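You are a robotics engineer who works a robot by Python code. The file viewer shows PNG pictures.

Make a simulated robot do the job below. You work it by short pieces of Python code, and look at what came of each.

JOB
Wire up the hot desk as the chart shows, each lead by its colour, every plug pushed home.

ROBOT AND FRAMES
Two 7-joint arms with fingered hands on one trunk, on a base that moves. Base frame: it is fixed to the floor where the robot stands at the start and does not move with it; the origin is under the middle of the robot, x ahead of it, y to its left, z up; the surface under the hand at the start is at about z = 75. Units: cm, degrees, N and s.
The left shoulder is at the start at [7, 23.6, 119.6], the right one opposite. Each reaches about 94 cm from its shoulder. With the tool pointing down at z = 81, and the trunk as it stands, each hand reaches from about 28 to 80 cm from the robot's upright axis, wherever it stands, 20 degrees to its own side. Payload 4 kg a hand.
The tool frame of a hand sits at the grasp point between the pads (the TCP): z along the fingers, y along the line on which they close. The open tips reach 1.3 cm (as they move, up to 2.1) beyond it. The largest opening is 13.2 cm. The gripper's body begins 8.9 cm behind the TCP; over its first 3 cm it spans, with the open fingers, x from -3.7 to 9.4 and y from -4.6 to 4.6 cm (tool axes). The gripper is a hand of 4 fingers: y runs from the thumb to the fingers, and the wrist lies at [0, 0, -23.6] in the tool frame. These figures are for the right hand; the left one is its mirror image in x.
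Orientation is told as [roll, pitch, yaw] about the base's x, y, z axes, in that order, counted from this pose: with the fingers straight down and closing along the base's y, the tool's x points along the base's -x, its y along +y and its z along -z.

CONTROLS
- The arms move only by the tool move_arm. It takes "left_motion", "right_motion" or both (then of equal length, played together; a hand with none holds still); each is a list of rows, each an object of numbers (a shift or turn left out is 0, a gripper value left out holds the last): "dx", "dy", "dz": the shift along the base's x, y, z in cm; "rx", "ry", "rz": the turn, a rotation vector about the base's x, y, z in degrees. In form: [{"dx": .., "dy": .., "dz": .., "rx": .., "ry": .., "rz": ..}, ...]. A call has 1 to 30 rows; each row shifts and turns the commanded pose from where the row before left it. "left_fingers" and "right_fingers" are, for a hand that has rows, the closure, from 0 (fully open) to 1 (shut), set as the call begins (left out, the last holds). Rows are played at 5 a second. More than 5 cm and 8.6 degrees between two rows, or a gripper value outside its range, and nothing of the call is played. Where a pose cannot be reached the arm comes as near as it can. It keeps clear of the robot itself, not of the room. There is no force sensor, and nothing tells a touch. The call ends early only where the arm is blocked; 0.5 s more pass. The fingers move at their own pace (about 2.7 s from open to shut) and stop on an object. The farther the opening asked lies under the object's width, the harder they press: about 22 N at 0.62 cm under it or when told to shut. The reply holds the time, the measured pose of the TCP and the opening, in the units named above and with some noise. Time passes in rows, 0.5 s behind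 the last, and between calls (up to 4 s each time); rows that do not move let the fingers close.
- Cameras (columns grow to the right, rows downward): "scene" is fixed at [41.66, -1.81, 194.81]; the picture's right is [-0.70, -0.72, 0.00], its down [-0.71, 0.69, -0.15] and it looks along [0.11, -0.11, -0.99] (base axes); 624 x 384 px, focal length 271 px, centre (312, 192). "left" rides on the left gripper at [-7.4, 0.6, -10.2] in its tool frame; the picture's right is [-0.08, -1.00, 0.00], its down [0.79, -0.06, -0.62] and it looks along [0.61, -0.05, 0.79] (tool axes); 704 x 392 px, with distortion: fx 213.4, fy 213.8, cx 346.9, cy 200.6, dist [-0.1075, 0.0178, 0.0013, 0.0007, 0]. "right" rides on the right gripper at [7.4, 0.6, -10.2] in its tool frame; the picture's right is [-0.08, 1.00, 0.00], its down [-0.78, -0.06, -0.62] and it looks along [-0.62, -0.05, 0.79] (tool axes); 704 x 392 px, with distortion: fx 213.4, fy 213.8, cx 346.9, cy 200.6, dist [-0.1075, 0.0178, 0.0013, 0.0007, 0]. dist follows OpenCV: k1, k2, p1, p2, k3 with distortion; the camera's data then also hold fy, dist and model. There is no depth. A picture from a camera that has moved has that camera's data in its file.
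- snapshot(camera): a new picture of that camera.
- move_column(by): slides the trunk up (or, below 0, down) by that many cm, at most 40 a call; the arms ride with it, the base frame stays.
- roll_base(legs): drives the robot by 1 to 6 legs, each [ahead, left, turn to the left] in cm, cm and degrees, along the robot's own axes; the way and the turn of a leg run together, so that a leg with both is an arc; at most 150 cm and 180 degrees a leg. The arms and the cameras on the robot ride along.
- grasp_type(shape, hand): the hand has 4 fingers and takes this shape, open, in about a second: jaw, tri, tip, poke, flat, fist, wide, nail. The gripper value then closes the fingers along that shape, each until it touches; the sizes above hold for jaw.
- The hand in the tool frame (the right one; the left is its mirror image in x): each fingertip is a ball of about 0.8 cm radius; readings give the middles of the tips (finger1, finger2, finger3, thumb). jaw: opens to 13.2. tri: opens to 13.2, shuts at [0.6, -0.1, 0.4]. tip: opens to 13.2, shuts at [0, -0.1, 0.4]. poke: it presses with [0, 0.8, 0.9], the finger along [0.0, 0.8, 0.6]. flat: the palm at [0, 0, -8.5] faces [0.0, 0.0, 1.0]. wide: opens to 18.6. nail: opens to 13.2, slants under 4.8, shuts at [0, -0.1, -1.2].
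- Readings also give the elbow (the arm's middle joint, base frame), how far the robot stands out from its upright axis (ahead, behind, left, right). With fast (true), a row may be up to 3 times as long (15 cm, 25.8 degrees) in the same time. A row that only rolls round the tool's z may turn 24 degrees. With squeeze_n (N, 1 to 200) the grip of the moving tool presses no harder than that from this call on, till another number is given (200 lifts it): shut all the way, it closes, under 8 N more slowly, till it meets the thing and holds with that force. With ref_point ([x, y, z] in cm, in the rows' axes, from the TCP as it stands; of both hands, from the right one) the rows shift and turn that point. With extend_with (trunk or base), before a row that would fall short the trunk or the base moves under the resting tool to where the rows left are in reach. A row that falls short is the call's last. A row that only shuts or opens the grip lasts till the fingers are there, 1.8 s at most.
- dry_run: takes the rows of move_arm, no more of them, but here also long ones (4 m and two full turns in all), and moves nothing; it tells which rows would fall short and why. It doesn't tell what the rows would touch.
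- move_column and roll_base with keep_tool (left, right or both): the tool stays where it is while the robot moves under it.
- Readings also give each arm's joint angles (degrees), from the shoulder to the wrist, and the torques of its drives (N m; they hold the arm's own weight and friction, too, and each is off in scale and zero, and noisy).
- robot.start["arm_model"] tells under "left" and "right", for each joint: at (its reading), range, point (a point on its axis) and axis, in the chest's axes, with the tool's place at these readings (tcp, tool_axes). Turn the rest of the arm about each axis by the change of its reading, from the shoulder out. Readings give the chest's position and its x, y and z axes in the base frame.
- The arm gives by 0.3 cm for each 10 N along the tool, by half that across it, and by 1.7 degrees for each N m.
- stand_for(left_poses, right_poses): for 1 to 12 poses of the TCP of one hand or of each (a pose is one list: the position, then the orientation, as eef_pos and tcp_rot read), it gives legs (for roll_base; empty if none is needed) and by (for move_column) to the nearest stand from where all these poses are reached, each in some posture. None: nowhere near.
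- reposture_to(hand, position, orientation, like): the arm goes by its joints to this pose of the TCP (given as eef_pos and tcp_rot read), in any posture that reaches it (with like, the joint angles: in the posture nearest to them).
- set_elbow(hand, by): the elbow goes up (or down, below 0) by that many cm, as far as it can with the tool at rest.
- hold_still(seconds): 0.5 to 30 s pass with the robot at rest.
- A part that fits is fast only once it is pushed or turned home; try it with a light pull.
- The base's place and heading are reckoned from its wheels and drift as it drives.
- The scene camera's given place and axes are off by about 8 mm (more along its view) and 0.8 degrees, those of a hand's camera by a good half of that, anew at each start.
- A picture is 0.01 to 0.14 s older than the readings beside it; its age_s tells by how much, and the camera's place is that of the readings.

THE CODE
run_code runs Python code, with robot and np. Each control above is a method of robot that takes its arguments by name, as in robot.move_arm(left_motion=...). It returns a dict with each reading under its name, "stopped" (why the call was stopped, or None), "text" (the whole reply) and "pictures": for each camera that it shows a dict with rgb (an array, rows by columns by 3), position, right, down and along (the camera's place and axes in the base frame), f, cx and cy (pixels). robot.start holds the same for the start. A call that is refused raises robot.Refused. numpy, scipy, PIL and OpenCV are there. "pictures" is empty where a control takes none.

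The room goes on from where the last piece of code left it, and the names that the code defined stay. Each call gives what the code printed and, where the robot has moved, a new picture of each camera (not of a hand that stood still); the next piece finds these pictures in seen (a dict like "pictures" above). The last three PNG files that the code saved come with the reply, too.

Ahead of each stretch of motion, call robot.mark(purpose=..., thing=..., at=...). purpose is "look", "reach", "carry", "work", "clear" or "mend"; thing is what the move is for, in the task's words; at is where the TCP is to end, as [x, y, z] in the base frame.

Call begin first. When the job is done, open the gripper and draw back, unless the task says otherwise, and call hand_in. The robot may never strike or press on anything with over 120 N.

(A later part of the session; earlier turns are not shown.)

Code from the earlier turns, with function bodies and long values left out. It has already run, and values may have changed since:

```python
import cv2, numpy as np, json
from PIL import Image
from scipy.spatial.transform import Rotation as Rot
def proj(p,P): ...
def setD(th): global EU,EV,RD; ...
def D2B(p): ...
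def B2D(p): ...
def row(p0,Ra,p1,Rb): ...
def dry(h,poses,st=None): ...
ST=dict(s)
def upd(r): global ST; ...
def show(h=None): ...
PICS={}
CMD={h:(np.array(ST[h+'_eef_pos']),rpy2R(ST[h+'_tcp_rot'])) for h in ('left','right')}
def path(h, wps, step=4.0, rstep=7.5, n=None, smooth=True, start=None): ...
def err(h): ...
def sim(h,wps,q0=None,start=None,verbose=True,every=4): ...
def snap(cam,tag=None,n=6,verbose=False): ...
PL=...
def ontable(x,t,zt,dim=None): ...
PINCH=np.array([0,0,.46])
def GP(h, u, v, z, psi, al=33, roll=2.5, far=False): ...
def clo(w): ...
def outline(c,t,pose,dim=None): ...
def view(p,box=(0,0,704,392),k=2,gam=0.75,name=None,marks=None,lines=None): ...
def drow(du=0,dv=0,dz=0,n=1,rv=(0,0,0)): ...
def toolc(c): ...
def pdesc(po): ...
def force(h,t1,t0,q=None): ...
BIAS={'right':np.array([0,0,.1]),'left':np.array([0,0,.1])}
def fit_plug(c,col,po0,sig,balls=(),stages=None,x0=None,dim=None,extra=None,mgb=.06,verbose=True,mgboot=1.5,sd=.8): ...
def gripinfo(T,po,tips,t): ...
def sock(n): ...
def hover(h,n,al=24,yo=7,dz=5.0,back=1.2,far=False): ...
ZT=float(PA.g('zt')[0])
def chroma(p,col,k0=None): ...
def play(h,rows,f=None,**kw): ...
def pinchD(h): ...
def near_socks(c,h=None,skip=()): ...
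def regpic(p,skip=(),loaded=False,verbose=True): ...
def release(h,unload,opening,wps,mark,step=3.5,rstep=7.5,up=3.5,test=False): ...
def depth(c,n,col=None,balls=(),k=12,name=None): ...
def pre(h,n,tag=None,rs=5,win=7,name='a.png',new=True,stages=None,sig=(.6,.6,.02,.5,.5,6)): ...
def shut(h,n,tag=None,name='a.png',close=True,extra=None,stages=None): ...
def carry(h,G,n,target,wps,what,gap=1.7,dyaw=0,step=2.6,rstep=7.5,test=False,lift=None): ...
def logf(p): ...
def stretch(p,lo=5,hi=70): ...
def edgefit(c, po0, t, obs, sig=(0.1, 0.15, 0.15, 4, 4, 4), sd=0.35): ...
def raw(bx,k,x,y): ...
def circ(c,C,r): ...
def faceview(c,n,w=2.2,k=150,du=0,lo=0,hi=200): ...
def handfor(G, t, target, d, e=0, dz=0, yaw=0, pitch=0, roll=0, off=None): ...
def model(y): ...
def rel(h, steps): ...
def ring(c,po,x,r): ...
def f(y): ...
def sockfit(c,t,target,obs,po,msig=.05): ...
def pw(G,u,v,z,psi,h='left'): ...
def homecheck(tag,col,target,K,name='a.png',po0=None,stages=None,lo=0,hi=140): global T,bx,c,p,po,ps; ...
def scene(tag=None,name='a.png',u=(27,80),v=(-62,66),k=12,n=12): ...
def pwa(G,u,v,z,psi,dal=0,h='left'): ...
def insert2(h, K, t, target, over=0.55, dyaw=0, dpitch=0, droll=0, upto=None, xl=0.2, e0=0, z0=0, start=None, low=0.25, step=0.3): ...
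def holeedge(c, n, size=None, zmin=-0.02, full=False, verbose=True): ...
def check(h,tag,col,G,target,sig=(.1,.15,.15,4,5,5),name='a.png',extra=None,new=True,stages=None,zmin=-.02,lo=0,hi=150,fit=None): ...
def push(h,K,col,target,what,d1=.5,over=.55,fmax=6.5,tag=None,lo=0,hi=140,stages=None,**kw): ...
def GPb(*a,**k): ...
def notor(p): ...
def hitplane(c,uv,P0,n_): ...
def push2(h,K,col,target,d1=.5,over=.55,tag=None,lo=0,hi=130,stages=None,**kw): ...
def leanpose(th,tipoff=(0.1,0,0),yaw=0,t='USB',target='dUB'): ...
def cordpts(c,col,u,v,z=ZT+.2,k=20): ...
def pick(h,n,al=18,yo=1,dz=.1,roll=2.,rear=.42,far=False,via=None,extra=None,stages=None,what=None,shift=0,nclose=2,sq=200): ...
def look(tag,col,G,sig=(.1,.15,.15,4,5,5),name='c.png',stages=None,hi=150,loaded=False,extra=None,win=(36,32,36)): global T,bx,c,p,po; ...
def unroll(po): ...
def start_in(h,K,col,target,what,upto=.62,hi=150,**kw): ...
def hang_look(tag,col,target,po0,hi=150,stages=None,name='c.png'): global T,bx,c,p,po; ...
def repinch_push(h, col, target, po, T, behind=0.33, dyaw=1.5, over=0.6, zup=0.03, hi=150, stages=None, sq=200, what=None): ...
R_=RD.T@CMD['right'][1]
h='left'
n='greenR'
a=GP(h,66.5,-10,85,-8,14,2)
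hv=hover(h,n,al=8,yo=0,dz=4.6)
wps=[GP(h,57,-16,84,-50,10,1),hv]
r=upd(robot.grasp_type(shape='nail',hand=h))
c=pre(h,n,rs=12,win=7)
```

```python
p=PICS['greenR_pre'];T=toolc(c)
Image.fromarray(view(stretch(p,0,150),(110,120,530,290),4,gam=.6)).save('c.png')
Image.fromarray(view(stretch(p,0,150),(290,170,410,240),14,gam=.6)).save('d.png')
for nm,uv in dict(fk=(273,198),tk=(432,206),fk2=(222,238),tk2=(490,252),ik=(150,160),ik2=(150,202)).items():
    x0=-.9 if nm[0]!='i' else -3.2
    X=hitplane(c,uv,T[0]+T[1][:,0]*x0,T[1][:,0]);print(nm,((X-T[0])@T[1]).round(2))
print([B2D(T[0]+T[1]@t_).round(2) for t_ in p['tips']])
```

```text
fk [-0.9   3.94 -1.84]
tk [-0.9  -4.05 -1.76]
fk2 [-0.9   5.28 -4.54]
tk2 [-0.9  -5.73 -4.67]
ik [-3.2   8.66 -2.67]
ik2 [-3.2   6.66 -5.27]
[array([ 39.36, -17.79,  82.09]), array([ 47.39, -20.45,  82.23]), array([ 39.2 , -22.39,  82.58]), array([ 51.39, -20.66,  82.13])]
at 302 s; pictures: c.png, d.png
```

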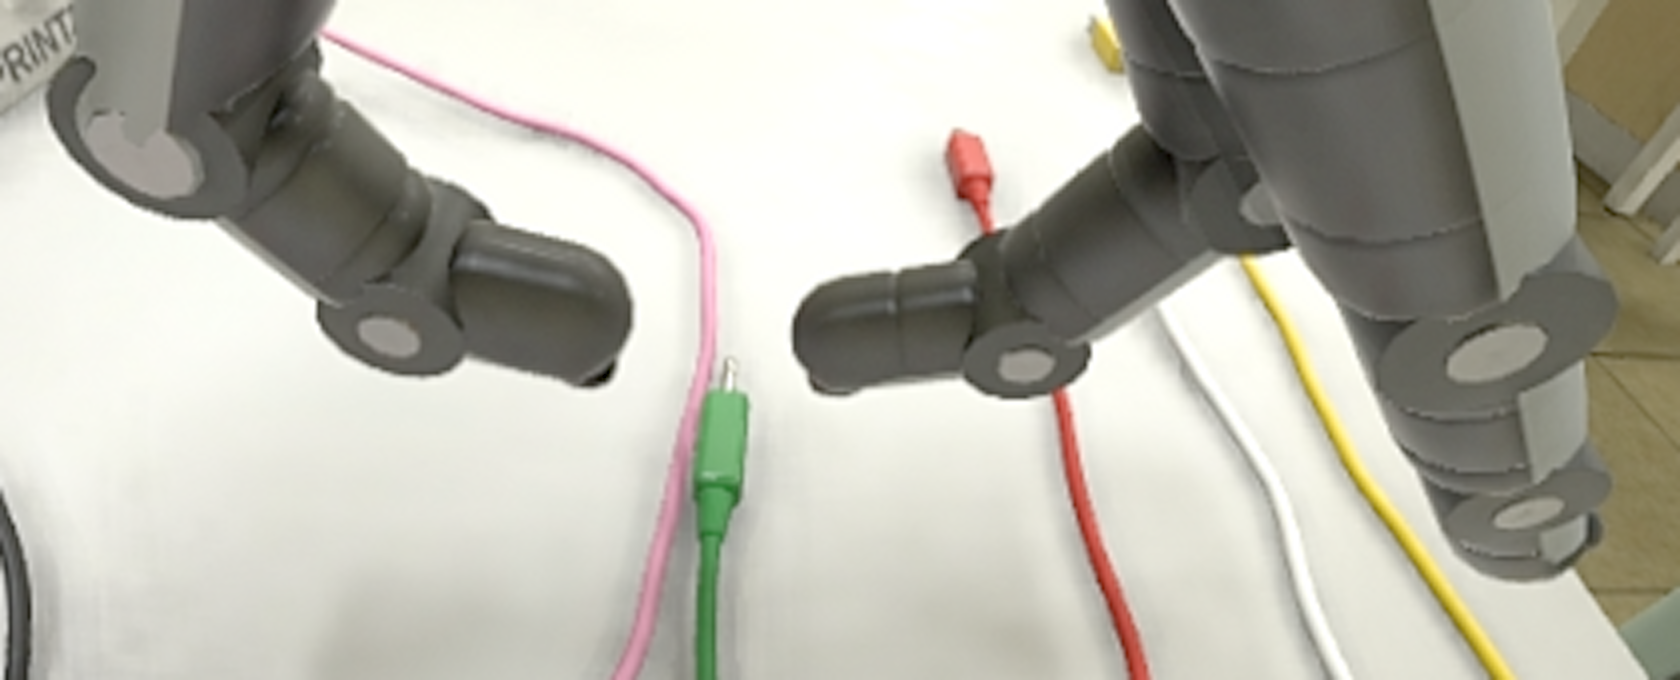

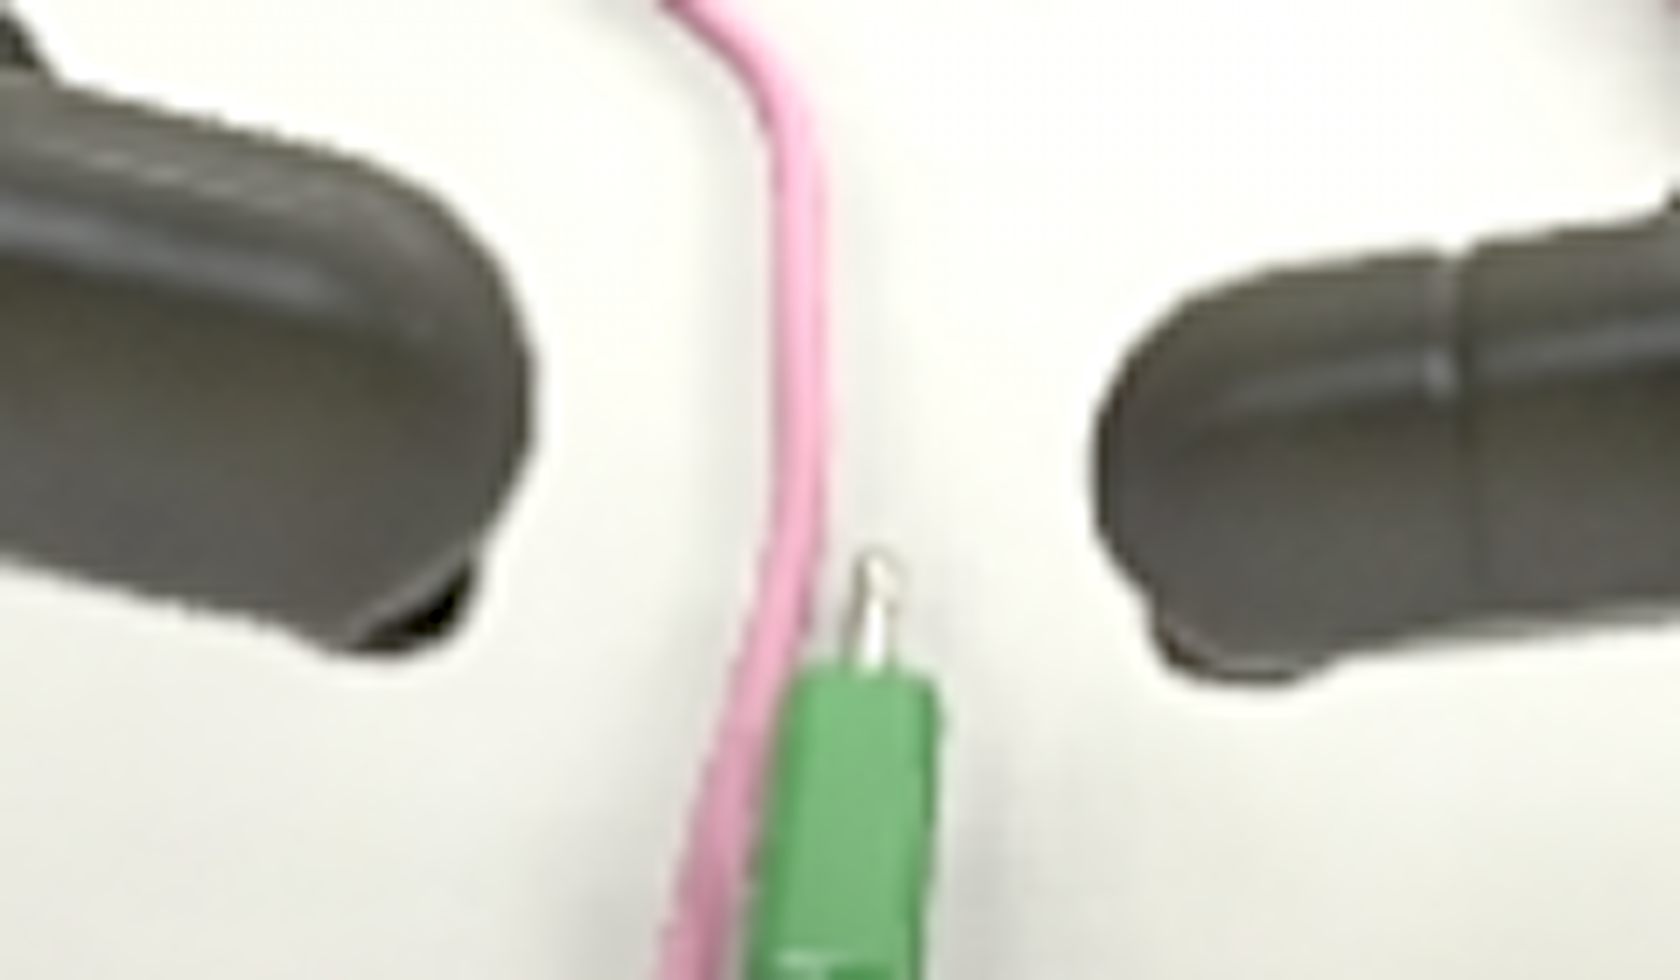

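```python
PN=np.array([0,0,-1.16])
def GN(u,v,z,psi,al=14,roll=2):
    P,R=GP(h,u,v,z,psi,al,roll);return P+R@PINCH-R@PN-BIAS[h],R
v0=-23.92+1.31-.62
a=GN(49.0,v0,ZT+3.2,-93);b=GN(48.9,v0,ZT+1.75,-93);c_=GN(48.5,v0,ZT+1.55,-93);d_=GN(46.7,v0+.1,ZT+1.5,-93)
print([ (B2D(d_[0]+BIAS[h]+d_[1]@np.array(t_))-[0,0,ZT]).round(2) for t_ in ST[h+'_fingertips']])
print(dry(h,[a,d_],ST)['text'][:200]);t_=ST[h+'_joint torques']
robot.mark(purpose='reach',thing='green lead, right plug',at=GN(46.7,v0,ZT+1,-93)[0].tolist())
play(h,path(h,[a],step=1.8)+[row(*a,*b),row(*b,*c_)]+path(h,[d_],step=.7,start=c_));print(force(h,ST[h+'_joint torques'],t_)[0])
c=pre(h,n,tag='greenR_low',rs=25,win=6)
```

```text
[array([ 36.77, -20.4 ,   1.12]), array([ 44.8 , -23.01,   1.53]), array([ 36.62, -24.93,   2.09]), array([ 48.81, -23.21,   1.45])]
every row is in reach
left fingertips at the last pose, as now bent (base frame): [[28.5, -31.3, 76.0], [35.3, -36.3, 76.4], [27.1, -35.5, 77.0], [39.1, -37.7, 76.3]]
left err [-0.05  0.41  0.05] [ 0.08 -0.26  0.36] w 2.17
[-0.4  2.2  7. ]
ex D [-0.03 -0.05 -0.04] [-0.   -0.   -0.02] drv(0.97)[-0.  0.] spk(0.89)[-0.1 -0.2]
bias [-0.03  0.27  0.12]
plug x [ 0.13 -0.02 -0.   -0.07  0.12 -2.53  0.17] +- [0.05 0.02 0.02 0.5  0.49 1.48 0.19] n 41 res 0.32
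greenR [ 47.83 -24.46 -95.7 ]
at 304 s; pictures: scene, left, a.png
```

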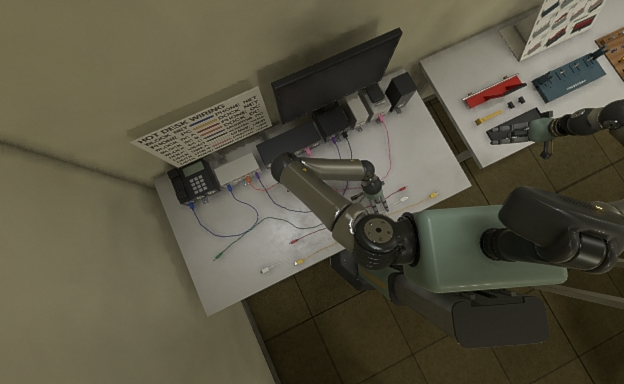

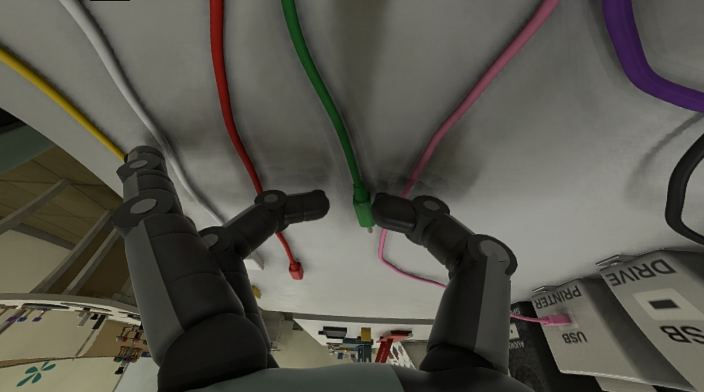

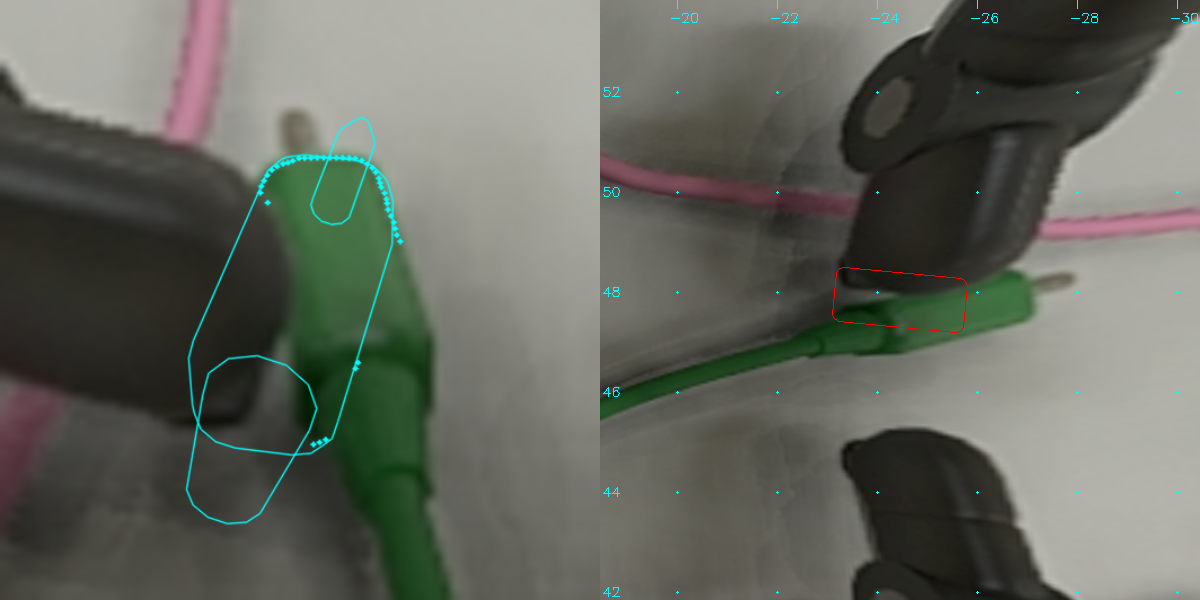

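```python
PL[n]=[47.5,-24.7,-72.];p=PICS['greenR_low'];c=regpic(p);T=toolc(c)
fb=[(T[0]+T[1]@(p['tips'][3]+s_*np.array([0,-.95,-.3])),.95) for s_ in(0,.5,1,1.5)]
A=chroma(c,'green');po,m=fit_plug(c,'green',ontable(PL[n],'AUD',ZT),(.5,.5,.02,.5,.5,8),fb,stages=[(A,r_,-1,2) for r_ in(5,4,3,2,1.5)]);print(pdesc(po))
u=proj(c,po[0]);bx=(round(u[0])-36,round(u[1])-36,round(u[0])+36,round(u[1])+36)
Image.fromarray(view(stretch(p,0,150),bx,10,gam=.7,lines=outline(c,'AUD',po),marks=m)).save('c.png');gripinfo(T,po,[p['tips'][1],p['tips'][3]],'AUD')
```

```text
ex D [-0.01 -0.02 -0.02] [-0.01 -0.01 -0.02] drv(0.97)[-0.  0.] spk(0.88)[-0.1 -0.2]
plug x [-0.15  0.02 -0.01 -0.05  0.08 -3.9   0.66] +- [0.04 0.01 0.02 0.49 0.48 0.53 0.11] n 80 res 0.1
(array([ 47.48, -24.55,  75.65]), 'yaw -75.9 down 0.1 roll -0.0')
tips in plug frame (from front) [array([-3.41, -2.27,  0.94]), array([-2.25,  1.57,  0.87])]
at 304 s; pictures: c.png
```

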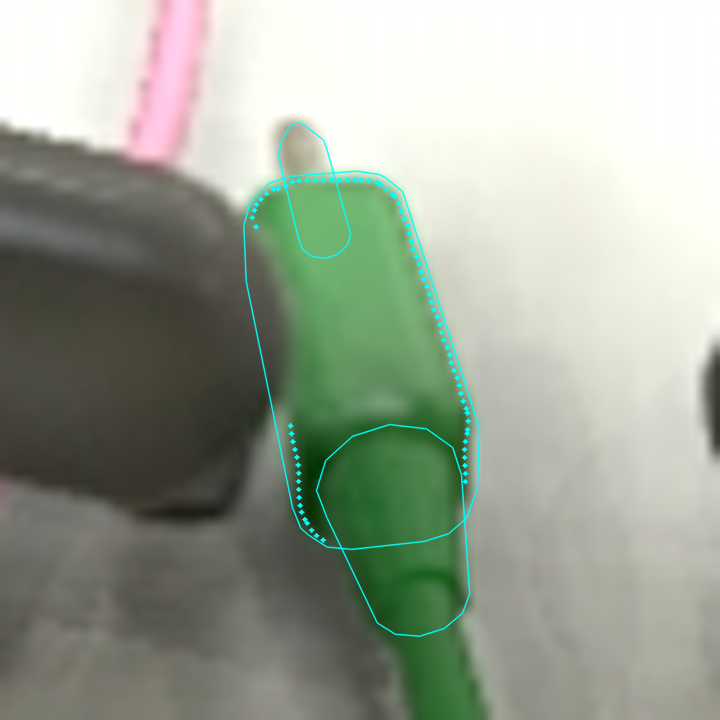

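```python
PL[n]=[47.48,-24.55,-75.9];f_=np.array([np.cos(np.radians(-76)),np.sin(np.radians(-76))]);x_=np.array(PL[n][:2])-f_*(1.31-.8)-.45*np.array([-f_[1],f_[0]])
a=GN(*x_,ZT+1.45,-82);b=GN(*x_,ZT+1.2,-76);g=GN(*x_,ZT+.93,-76);t_=ST[h+'_joint torques']
m_=GN(46.75,-23.6,ZT+1.5,-88)
play(h,[row(*CMD[h],*m_),row(*m_,*a),row(*a,*b),row(*b,*g)]);print(force(h,ST[h+'_joint torques'],t_)[0],ST[h+'_fingertips'])
play(h,drow(n=2),1.0,squeeze_n=6);print(force(h,ST[h+'_joint torques'],t_)[0],ST[h+'_fingertips'])
def finger_balls(T,tips,h):
    B=[];nail=tips[1][2]<-.4
    for i,r_,dirn in((1,.78 if nail else .74,(0,.95,-.31) if nail else (0,.85,-.52)),(3,.95 if nail else .92,(0,-.95,-.3) if nail else (0,-.6,-.8))):
        for s_ in(0,.5,1.0,1.6):B.append((T[0]+T[1]@(tips[i]+s_*np.array(dirn)),r_+.04*s_))
    return B
c=regpic(snap(h,n=3),loaded=True);T=toolc(c);mid=T[0]+T[1]@PN;X_=B2D(mid)[:2]+f_*.5
po=ontable((*X_,-76),'AUD',ZT);G=(T[1].T@(po[0]-T[0]),T[1].T@po[1])
G=look('greenR_shut','green',G,sig=(.3,.2,.15,1,3,6),loaded=True)
```

```text
left err [0.08 0.43 0.13] [-0.24  0.08  0.17] w 2.18
[ 0.1 -0.3 -4.1] [[-2.31, 10.38, -1.22], [-0.03, 1.9, -1.13], [2.34, 10.22, -1.15], [0.04, -2.04, -1.24]]
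left err [-0.06  0.3   0.11] [-0.19  0.29  0.02] w 0.56
[ 2.6 -0.7 -5.6] [[-2.31, 10.21, -1.23], [-0.04, 0.92, -1.1], [2.3, 8.98, -0.24], [-0.02, -1.54, -1.35]]
ex D [-0.13 -0.01  0.08] [-0.   -0.01  0.01] drv(0.98)[0. 0.] spk(0.08)[-0.4  2.5]
ex D [-0.13 -0.01  0.08] [-0.   -0.01  0.01] drv(0.98)[0. 0.] spk(0.04)[-0.2 -1.1]
lag [-0.12 -0.01  0.08] [[-2.31, 10.21, -1.23], [-0.04, 0.92, -1.1], [2.3, 8.98, -0.24], [-0.02, -1.54, -1.35]]
plug x [ 0.23  0.12 -0.04  0.08  1.89  2.01  0.16] +- [0.14 0.01 0.11 0.96 1.65 0.46 0.18] n 59 res 0.08
(array([ 47.1 , -24.84,  75.62]), 'yaw -74.0 down 1.9 roll 0.1')
tips in plug frame (from front) [array([-2.11, -1.01,  0.44]), array([-2.07,  1.46,  0.58])]
at 307 s; pictures: scene, left, c.png
```

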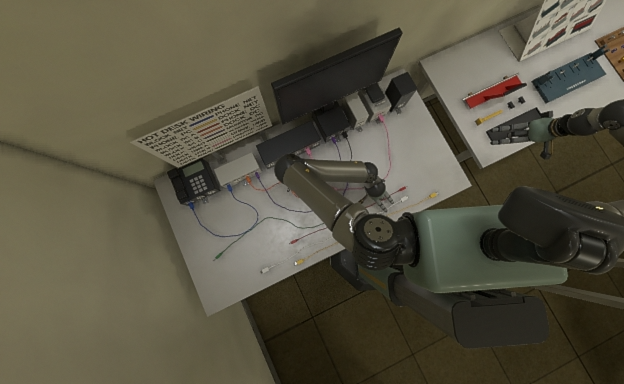

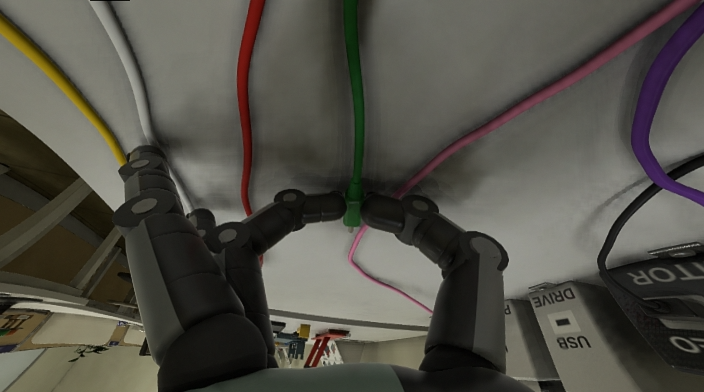

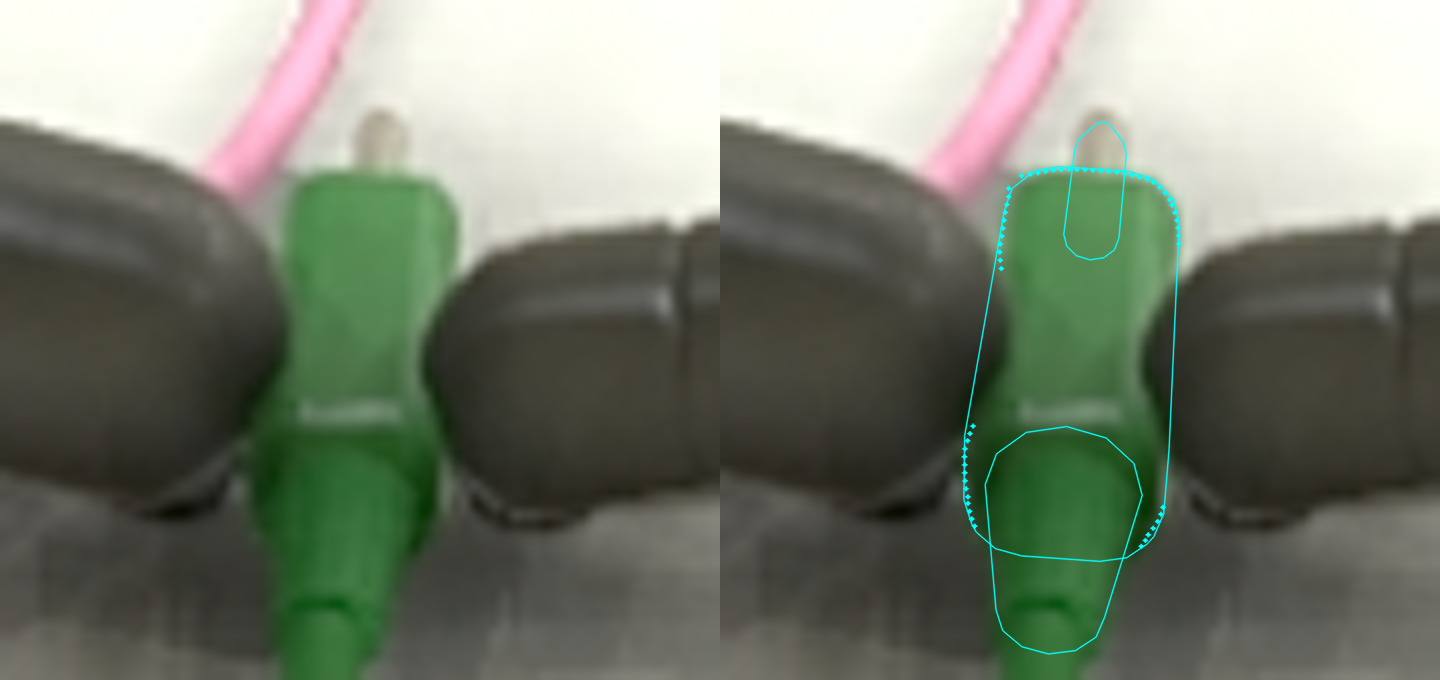

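```python
pp=handfor(G,'AUD','spk',-1.0,yaw=-3)
robot.mark(purpose='carry',thing='green lead to SPEAKER',at=pp[0].tolist())
play(h,drow(dz=3.2,n=4))
G=look('greenR_lift','green',G,sig=(.15,.15,.15,1,4,4))
```

```text
left err [-0.17  0.46 -0.06] [-0.28 -0.13  0.02] w 0.56
ex D [-0.05  0.   -0.1 ] [ 0.01  0.04 -0.05] drv(0.98)[-0. -0.] spk(0.07)[-1.9 -2.1]
lag [-0.06  0.   -0.11] [[-2.32, 8.79, -0.09], [-0.04, 0.92, -1.1], [2.32, 7.85, 0.45], [-0.02, -1.54, -1.35]]
plug x [ 0.08 -0.   -0.02  0.16  0.46 -0.36  0.23] +- [0.11 0.01 0.08 0.97 1.79 0.48 0.17] n 58 res 0.06
(array([ 47.17, -24.91,  78.62]), 'yaw -74.2 down 2.1 roll 0.8')
tips in plug frame (from front) [array([-2.19, -1.01,  0.46]), array([-2.16,  1.46,  0.59])]
at 309 s; pictures: scene, left, c.png
```

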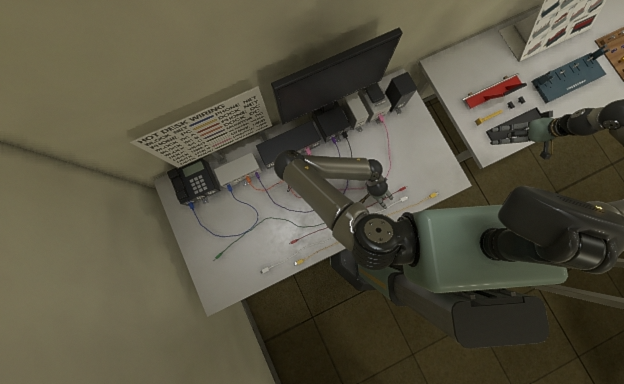

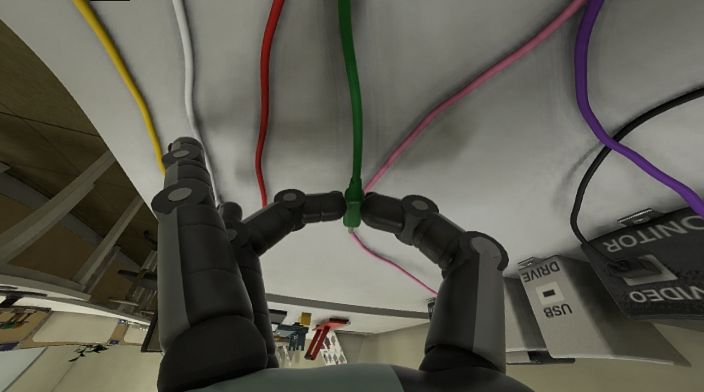

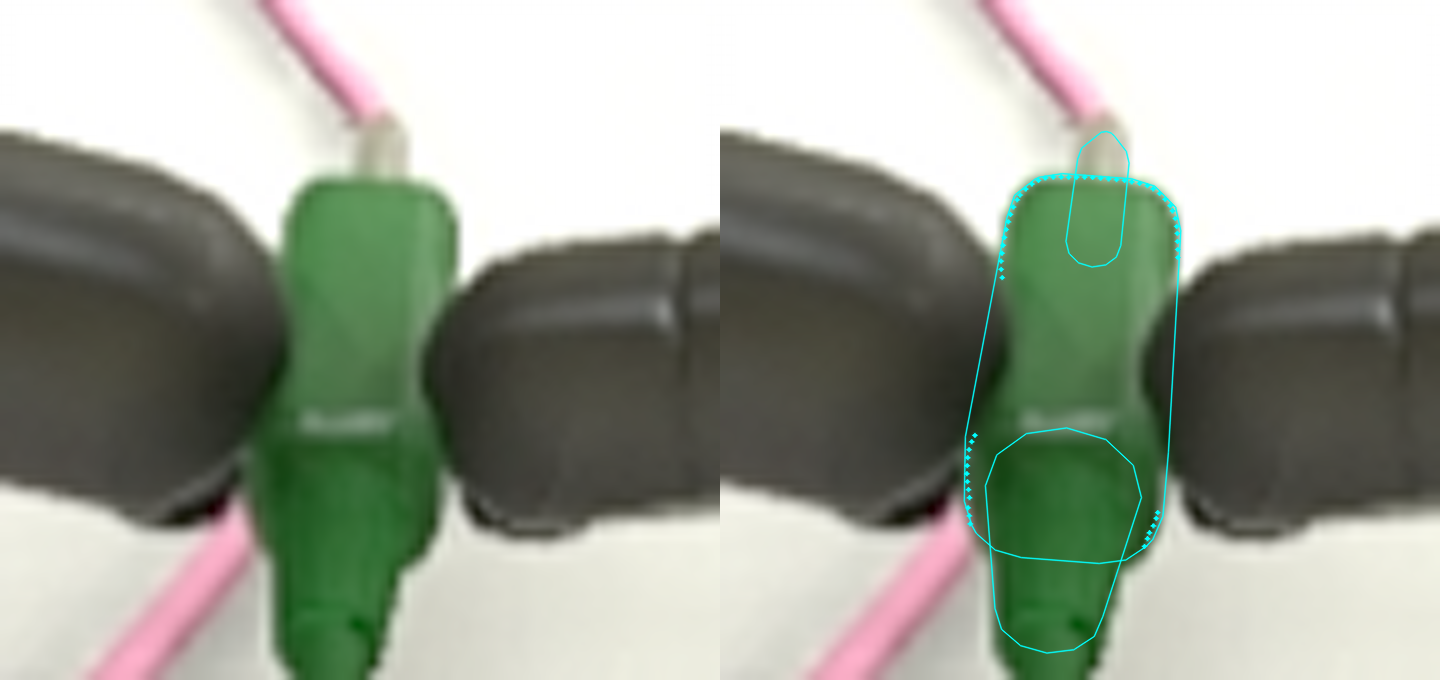

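```python
po=unroll(po);Rp=po[1]@Rot.from_euler('y',-2.,degrees=True).as_matrix();G=(T[1].T@(po[0]-T[0]),T[1].T@Rp)
pp=handfor(G,'AUD','spk',-1.0,yaw=-3.5);pe=handfor(G,'AUD','spk',2.5,yaw=-3.5)
w=[pw(G,50.5,-31,82,-62),pw(G,58,-42,82.5,-35),pw(G,66.5,-51,81,-6),(pp[0]+D2B((-1.6,0,.3)),pp[1]),pp]
print(dry(h,w+[pe],ST)['text'][:600]);sim(h,w+[pe],every=2)
for i in (0,2):print((B2D(pe[0]+pe[1]@np.array(ST[h+'_fingertips'][i]))).round(1))
print(B2D(pe[0]+pe[1]@np.array([3.7,0,-8.9])).round(1),B2D(pe[0]+pe[1]@np.array([3.7,4.6,-8.9])).round(1),sock('spk'))
```

```text
every row is in reach
left fingertips at the last pose, as now bent (base frame): [[49.3, -81.0, 78.5], [54.3, -74.6, 79.8], [53.9, -81.9, 79.1], [55.2, -72.3, 79.9]]
0 [  64.   34. -105.  127.  -64.  -43.   35.] 0.0 [ 64.   3. 115.]
2 [  67.   24. -100.  118.  -72.  -39.   54.] 0.0 [ 65.  -4. 116.]
4 [ 68.  15. -97. 104. -75. -36.  66.] 0.0 [ 64.  -9. 116.]
6 [ 69.   6. -94.  88. -76. -34.  73.] 0.0 [ 63. -14. 116.]
8 [ 69.  -3. -93.  67. -74. -32.  76.] 0.0 [ 60. -19. 116.]
10 [ 69. -14. -94.  36. -66. -24.  63.] 0.0 [ 57. -25. 117.]
11 [ 67. -20. -82.  16. -60. -29.  42.] 0.0 [ 54. -27. 117.]
[ 71.9 -61.6  78.3]
[ 76.6 -61.1  78.9]
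[ 76.4 -52.9  88.1] [ 76.  -57.5  88.2] [ 75.74822497 -52.83126971  79.28869753]
at 309 s; pictures: scene
```

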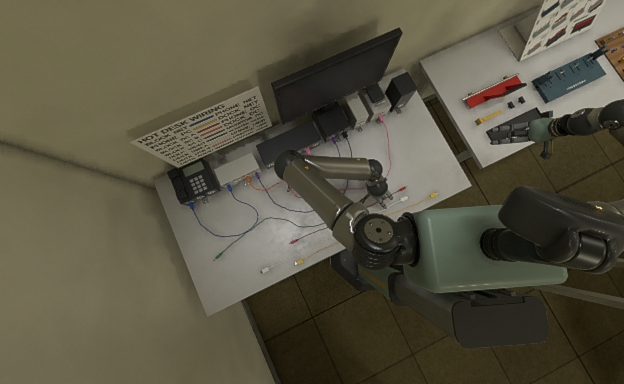

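```python
w=[pw(G,50.5,-31,83,-62),pw(G,58,-42,86.5,-35),pw(G,65.5,-50.5,88,-7)]
print(dry(h,w,ST)['text'][:200])
play(h,path(h,w,step=2.8,rstep=7));print(ST[h+'_fingertips'])
if ST[h+'_grip_width']>.35:
    z0=ST['chest position'][2];r=upd(robot.move_column(by=-7));dz_=ST['chest position'][2]-z0;print(dz_,r['stopped'])
    for hh in('left','right'):CMD[hh]=(CMD[hh][0]+[0,0,dz_],CMD[hh][1])
    print(err('left'),err('right'));show()
    G=look('greenR_mid','green',G,sig=(.1,.15,.1,1,2,4))
    q=scene(name='b.png')
```

```text
every row is in reach
left fingertips at the last pose, as now bent (base frame): [[40.0, -75.5, 87.2], [45.3, -69.3, 88.5], [44.5, -76.6, 87.8], [46.4, -67.1, 88.7]]
left err [0.06 0.35 0.26] [ 0.   -0.22  0.4 ] w 0.56
[[-2.31, 8.68, -0.07], [-0.04, 0.92, -1.1], [2.32, 7.85, 0.45], [-0.02, -1.54, -1.35]]
-6.469999999999999 None
(array([-0.02,  0.36, -0.26]), array([ 0.08, -0.34,  0.43])) (array([-0.04,  0.22, -0.48]), array([-0.18,  0.07,  0.06]))
left D [ 64.95 -50.5   80.52] rpy [1.8, 14.6, 153.9] w 0.56 q [86.8, -6.1, -107.0, 74.5, -72.5, -13.5, 94.8] el [ 61. -21. 119.]
right D [ 40.42 -73.59  94.52] rpy [2.8, -11.9, -40.3] w 2.48 q [113.8, 86.8, -107.5, 131.4, -83.4, -1.5, 44.6] el [  7. -80. 124.]
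ex D [ 0.01  0.07 -0.38] [-0.01  0.06 -0.01] drv(0.98)[-0. -0.] spk(0.99)[ 0.1 -0.1]
lag [ 0.    0.07 -0.39] [[-2.31, 8.68, -0.07], [-0.04, 0.92, -1.1], [2.32, 7.85, 0.45], [-0.02, -1.54, -1.35]]
plug x [ 0.02 -0.   -0.03  0.19  0.18 -0.32  0.2 ] +- [0.08 0.01 0.06 0.96 1.43 0.46 0.15] n 59 res 0.08
(array([ 65.52, -50.44,  81.11]), 'yaw -7.0 down 0.1 roll 0.4')
tips in plug frame (from front) [array([-2.19, -1.02,  0.5 ]), array([-2.17,  1.45,  0.66])]
at 313 s; pictures: scene, right, left, c.png, b.png
```

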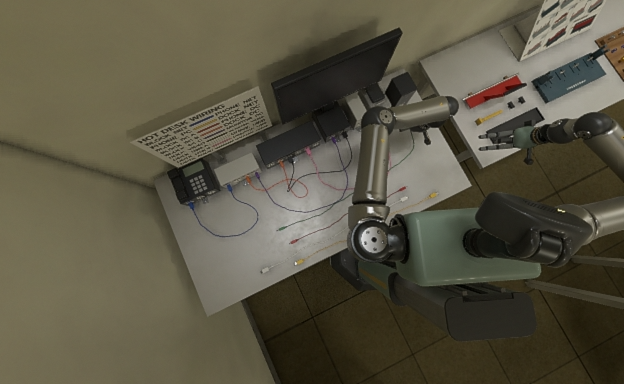

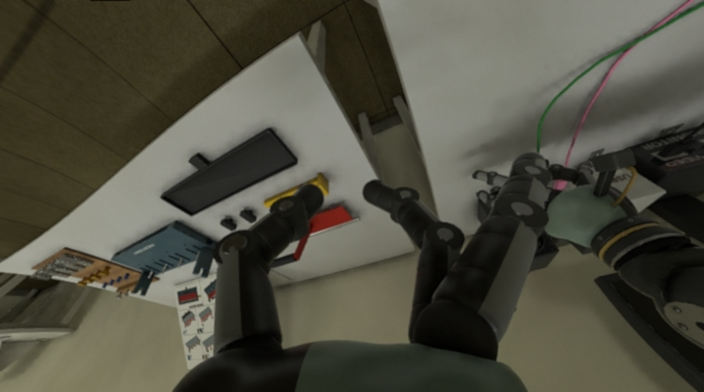

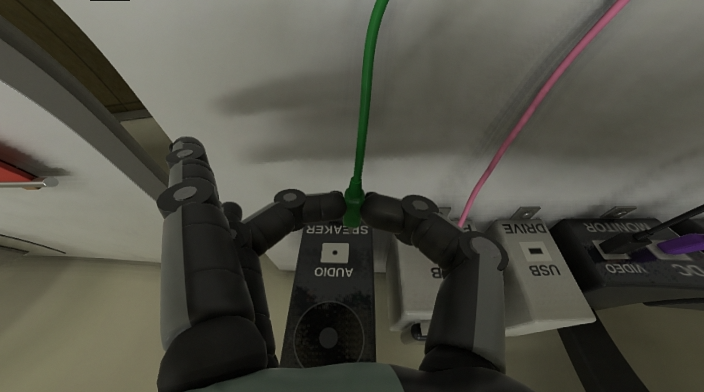

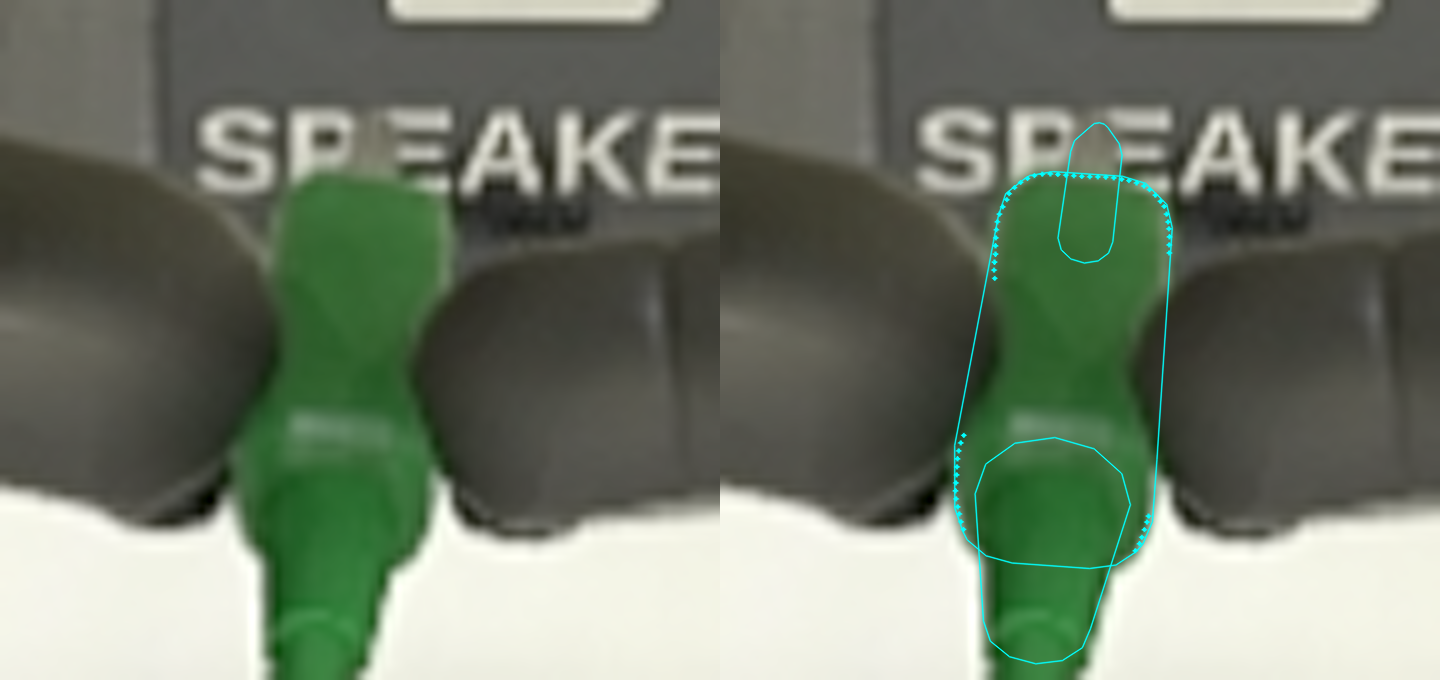

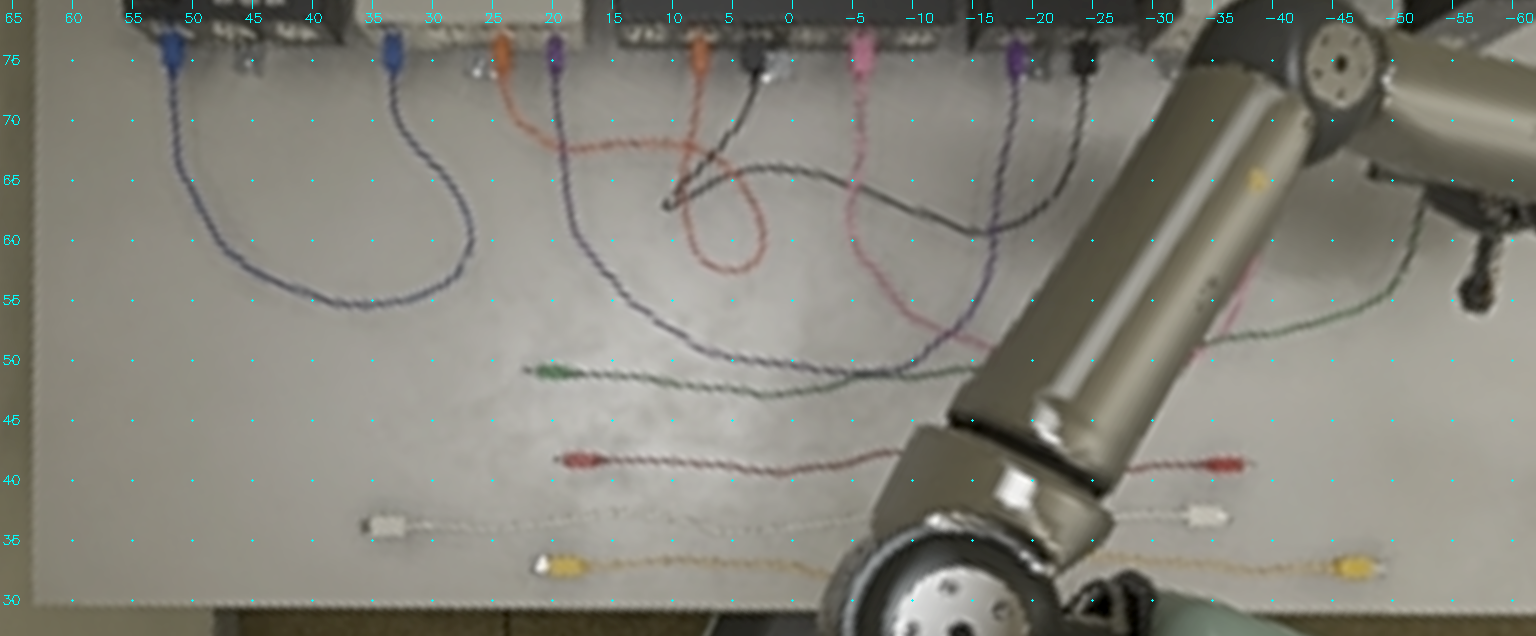

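```python
for hh in('left','right'):CMD[hh]=(CMD[hh][0]+[0,0,-.5],CMD[hh][1])
po=unroll(po);G=(T[1].T@(po[0]-T[0]),T[1].T@po[1]);BIAS[h]=D2B((0,.33,.15))
pp=handfor(G,'AUD','spk',-.8,yaw=-3.5)
play(h,path(h,[(pp[0]+D2B((-1.8,.15,.2)),pp[1]),pp],step=1.8));show(h)
K=check(h,'spk_1','green',G,'spk',hi=130,sig=(.06,.12,.06,1,1.5,3))
```

```text
left err [-0.04  0.43  0.09] [ 0.31 -0.47  0.53] w 0.56
left D [ 71.66 -52.65  78.64] rpy [1.4, 14.9, 157.4] w 0.56 q [84.3, -11.7, -109.8, 52.5, -68.4, -8.1, 83.4] el [ 60. -24. 118.]
ex D [-0.05  0.14 -0.01] [0.01 0.01 0.06] drv(0.98)[ 0. -0.] spk(0.96)[0. 0.]
spk hole offset [ 0.002 -0.005] res 0.004 
lag [-0.05  0.15 -0.01]
plug x [-0.01 -0.01 -0.02  0.19 -0.05 -0.31  0.09] +- [0.05 0.01 0.04 0.96 1.12 0.46 0.14] n 60 res 0.09
(array([ 72.18, -52.5 ,  79.26]), 'yaw -3.7 down -0.4 roll 0.5') front-sock [-2.26  0.25 -0.02] tip-sock [-0.87  0.15 -0.01]
idle tip [ 73.33 -60.62  79.05] clear when home -0.59
tips in plug frame (from front) [array([-2.17, -1.02,  0.52]), array([-2.16,  1.45,  0.68])]
at 315 s; pictures: scene, left, a.png
```

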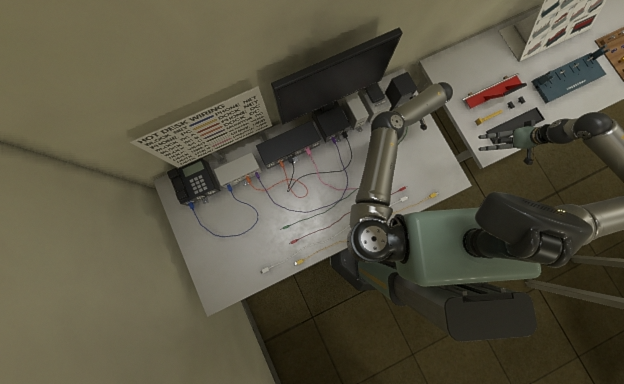

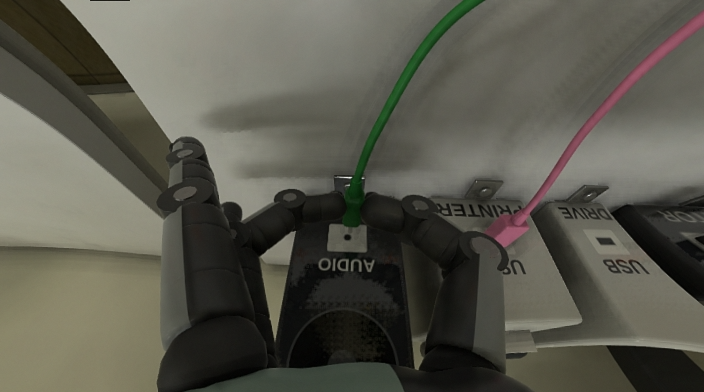

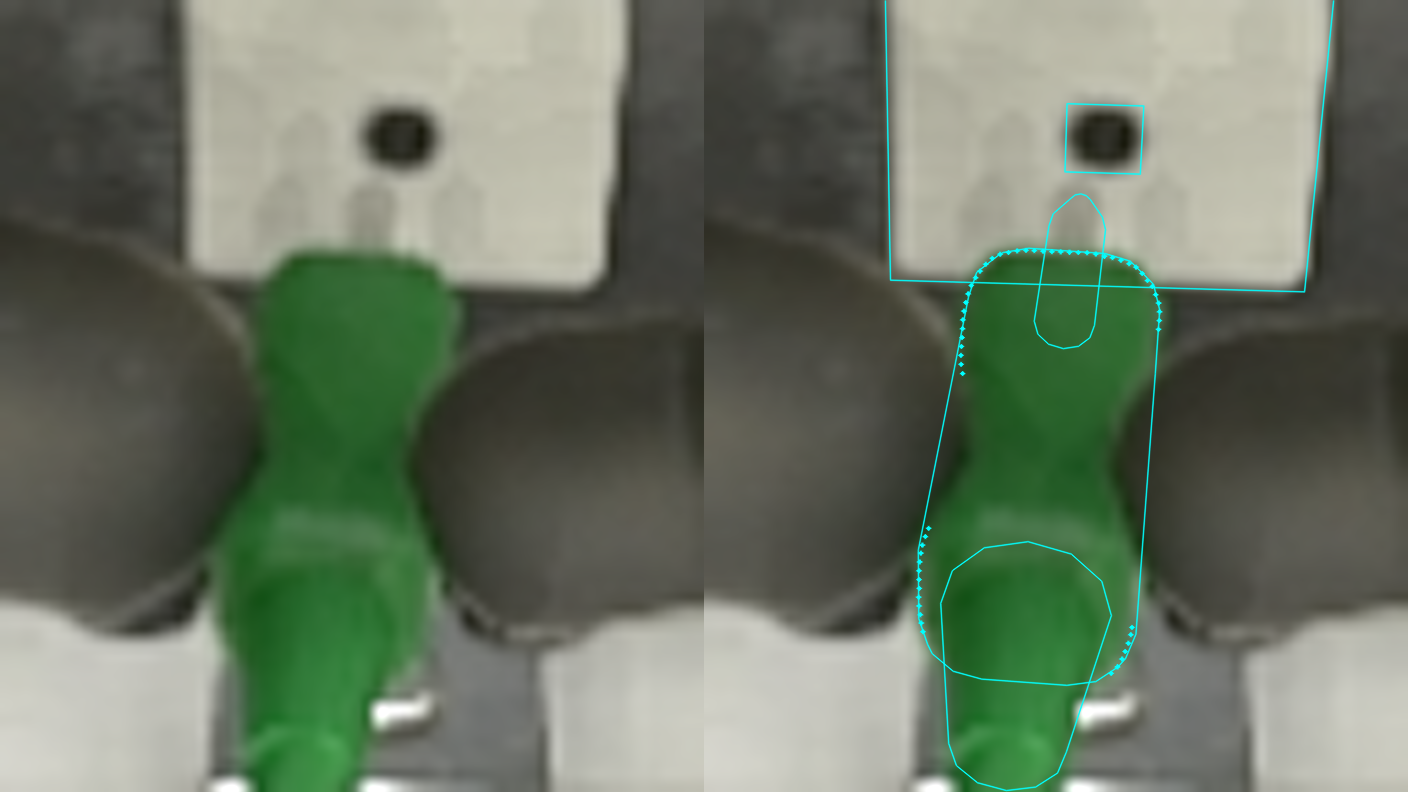

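```python
rows,e=insert2(h,K,'AUD','spk',upto=-.3,dyaw=2.5,dpitch=.5,z0=-.03)
play(h,rows);G=K['G']
K=check(h,'spk_2','green',G,'spk',hi=130,sig=(.05,.1,.05,1,1.2,2))
```

```text
left err [0.03 0.47 0.17] [ 0.27 -0.36 -0.  ] w 0.56
ex D [-0.08  0.11  0.03] [0.02 0.   0.04] drv(0.97)[ 0. -0.] spk(0.84)[-0.2 -0.7]
spk hole offset [-0.003 -0.031] res 0.005 
lag [-0.08  0.13  0.06]
plug x [ 0.    0.   -0.    0.23 -0.33  0.07  0.17] +- [0.04 0.01 0.03 0.96 0.99 0.45 0.13] n 61 res 0.11
(array([ 72.71, -52.8 ,  79.32]), 'yaw -1.4 down -0.2 roll 0.6') front-sock [-1.73  0.    0.04] tip-sock [-0.33 -0.03  0.05]
idle tip [ 74.17 -60.86  79.1 ] clear when home -0.9
tips in plug frame (from front) [array([-2.17, -1.02,  0.53]), array([-2.16,  1.45,  0.68])]
at 316 s; pictures: scene, left, a.png
```

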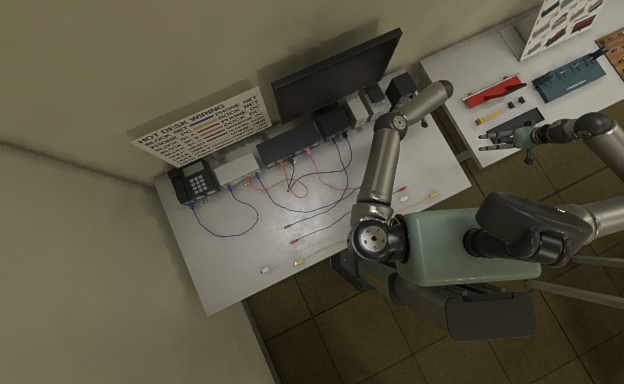

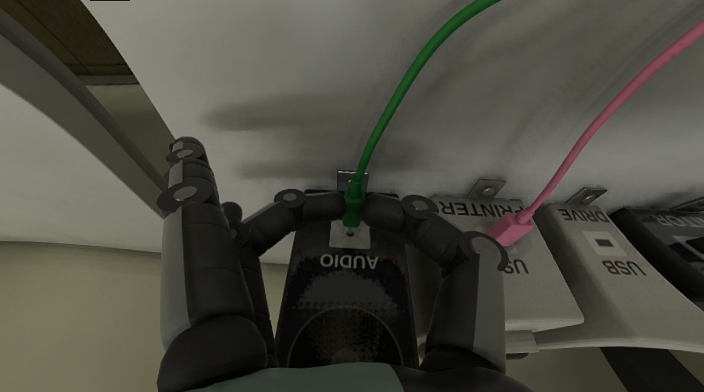

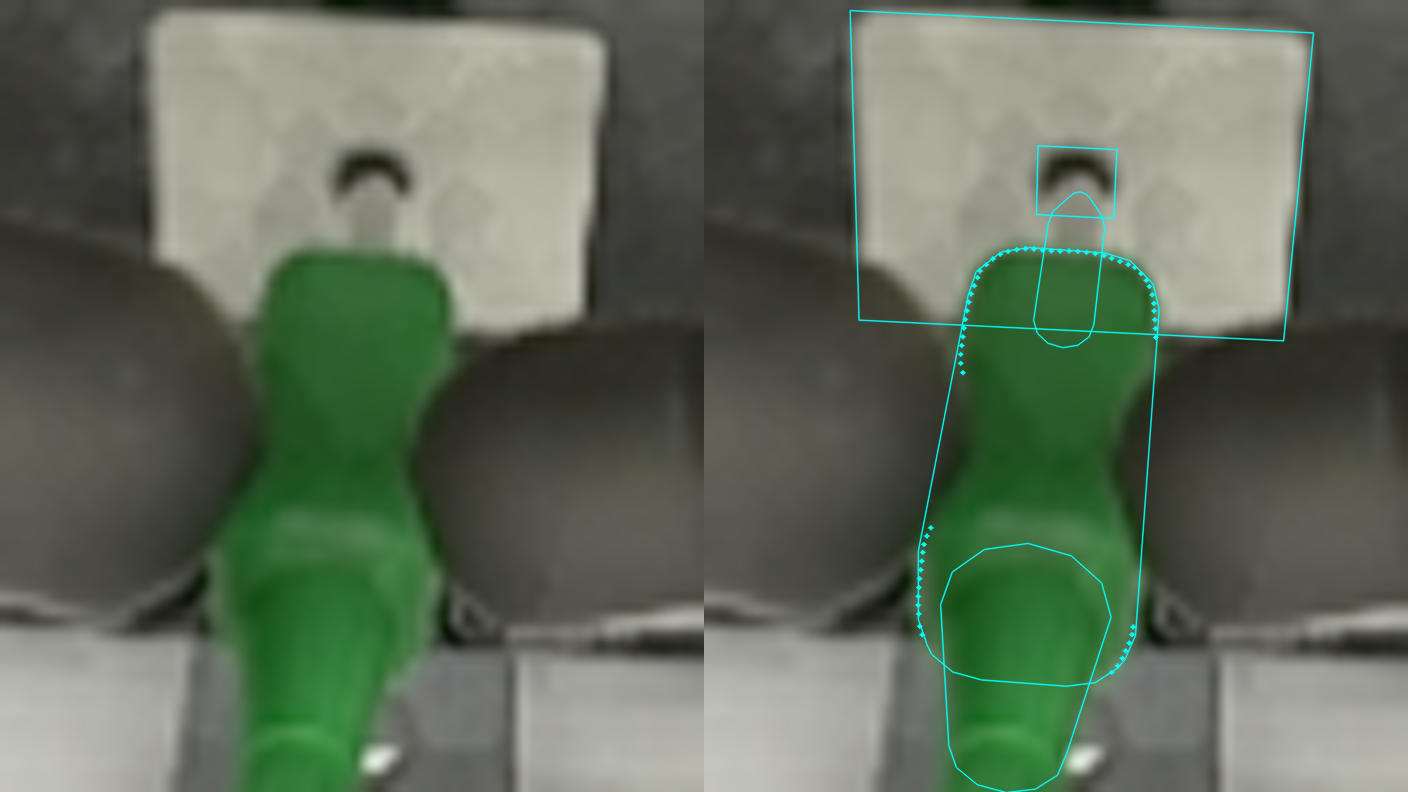

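```python
start_in(h,K,'green','spk','green plug into SPEAKER',upto=1.0,z0=-.06,hi=130)
```

```text
left err [-0.05  0.36  0.11] [ 0.27 -0.36 -0.  ] w 0.56
entry force [ 3.1 -0.1 -0.2] lag [-0.08 -0.11 -0.06] [[-2.31, 8.68, -0.07], [0.0, 1.07, -1.06], [2.32, 7.85, 0.45], [0.03, -1.39, -1.37]]
ex D [-0.16  0.19 -0.01] [0.   0.01 0.03] drv(0.97)[ 0. -0.]
lag [-0.08  0.07 -0.07]
if no slip: front [-0.48  0.08 -0.13]
spk (array([ 73.91, -52.72,  79.02]), 'yaw -1.4 down -7.4 roll -1.4') front-sock [-0.54  0.08 -0.1 ] +- 0.12 bias 0.48 n 60 res 0.13
tips in plug frame (from front) [array([-2.  , -1.19,  0.69]), array([-1.96,  1.27,  0.99]), array([ 0.35, -8.02, -0.49]), array([-4.32, -8.76, -0.53])]
at 317 s; pictures: scene, left, a.png
```

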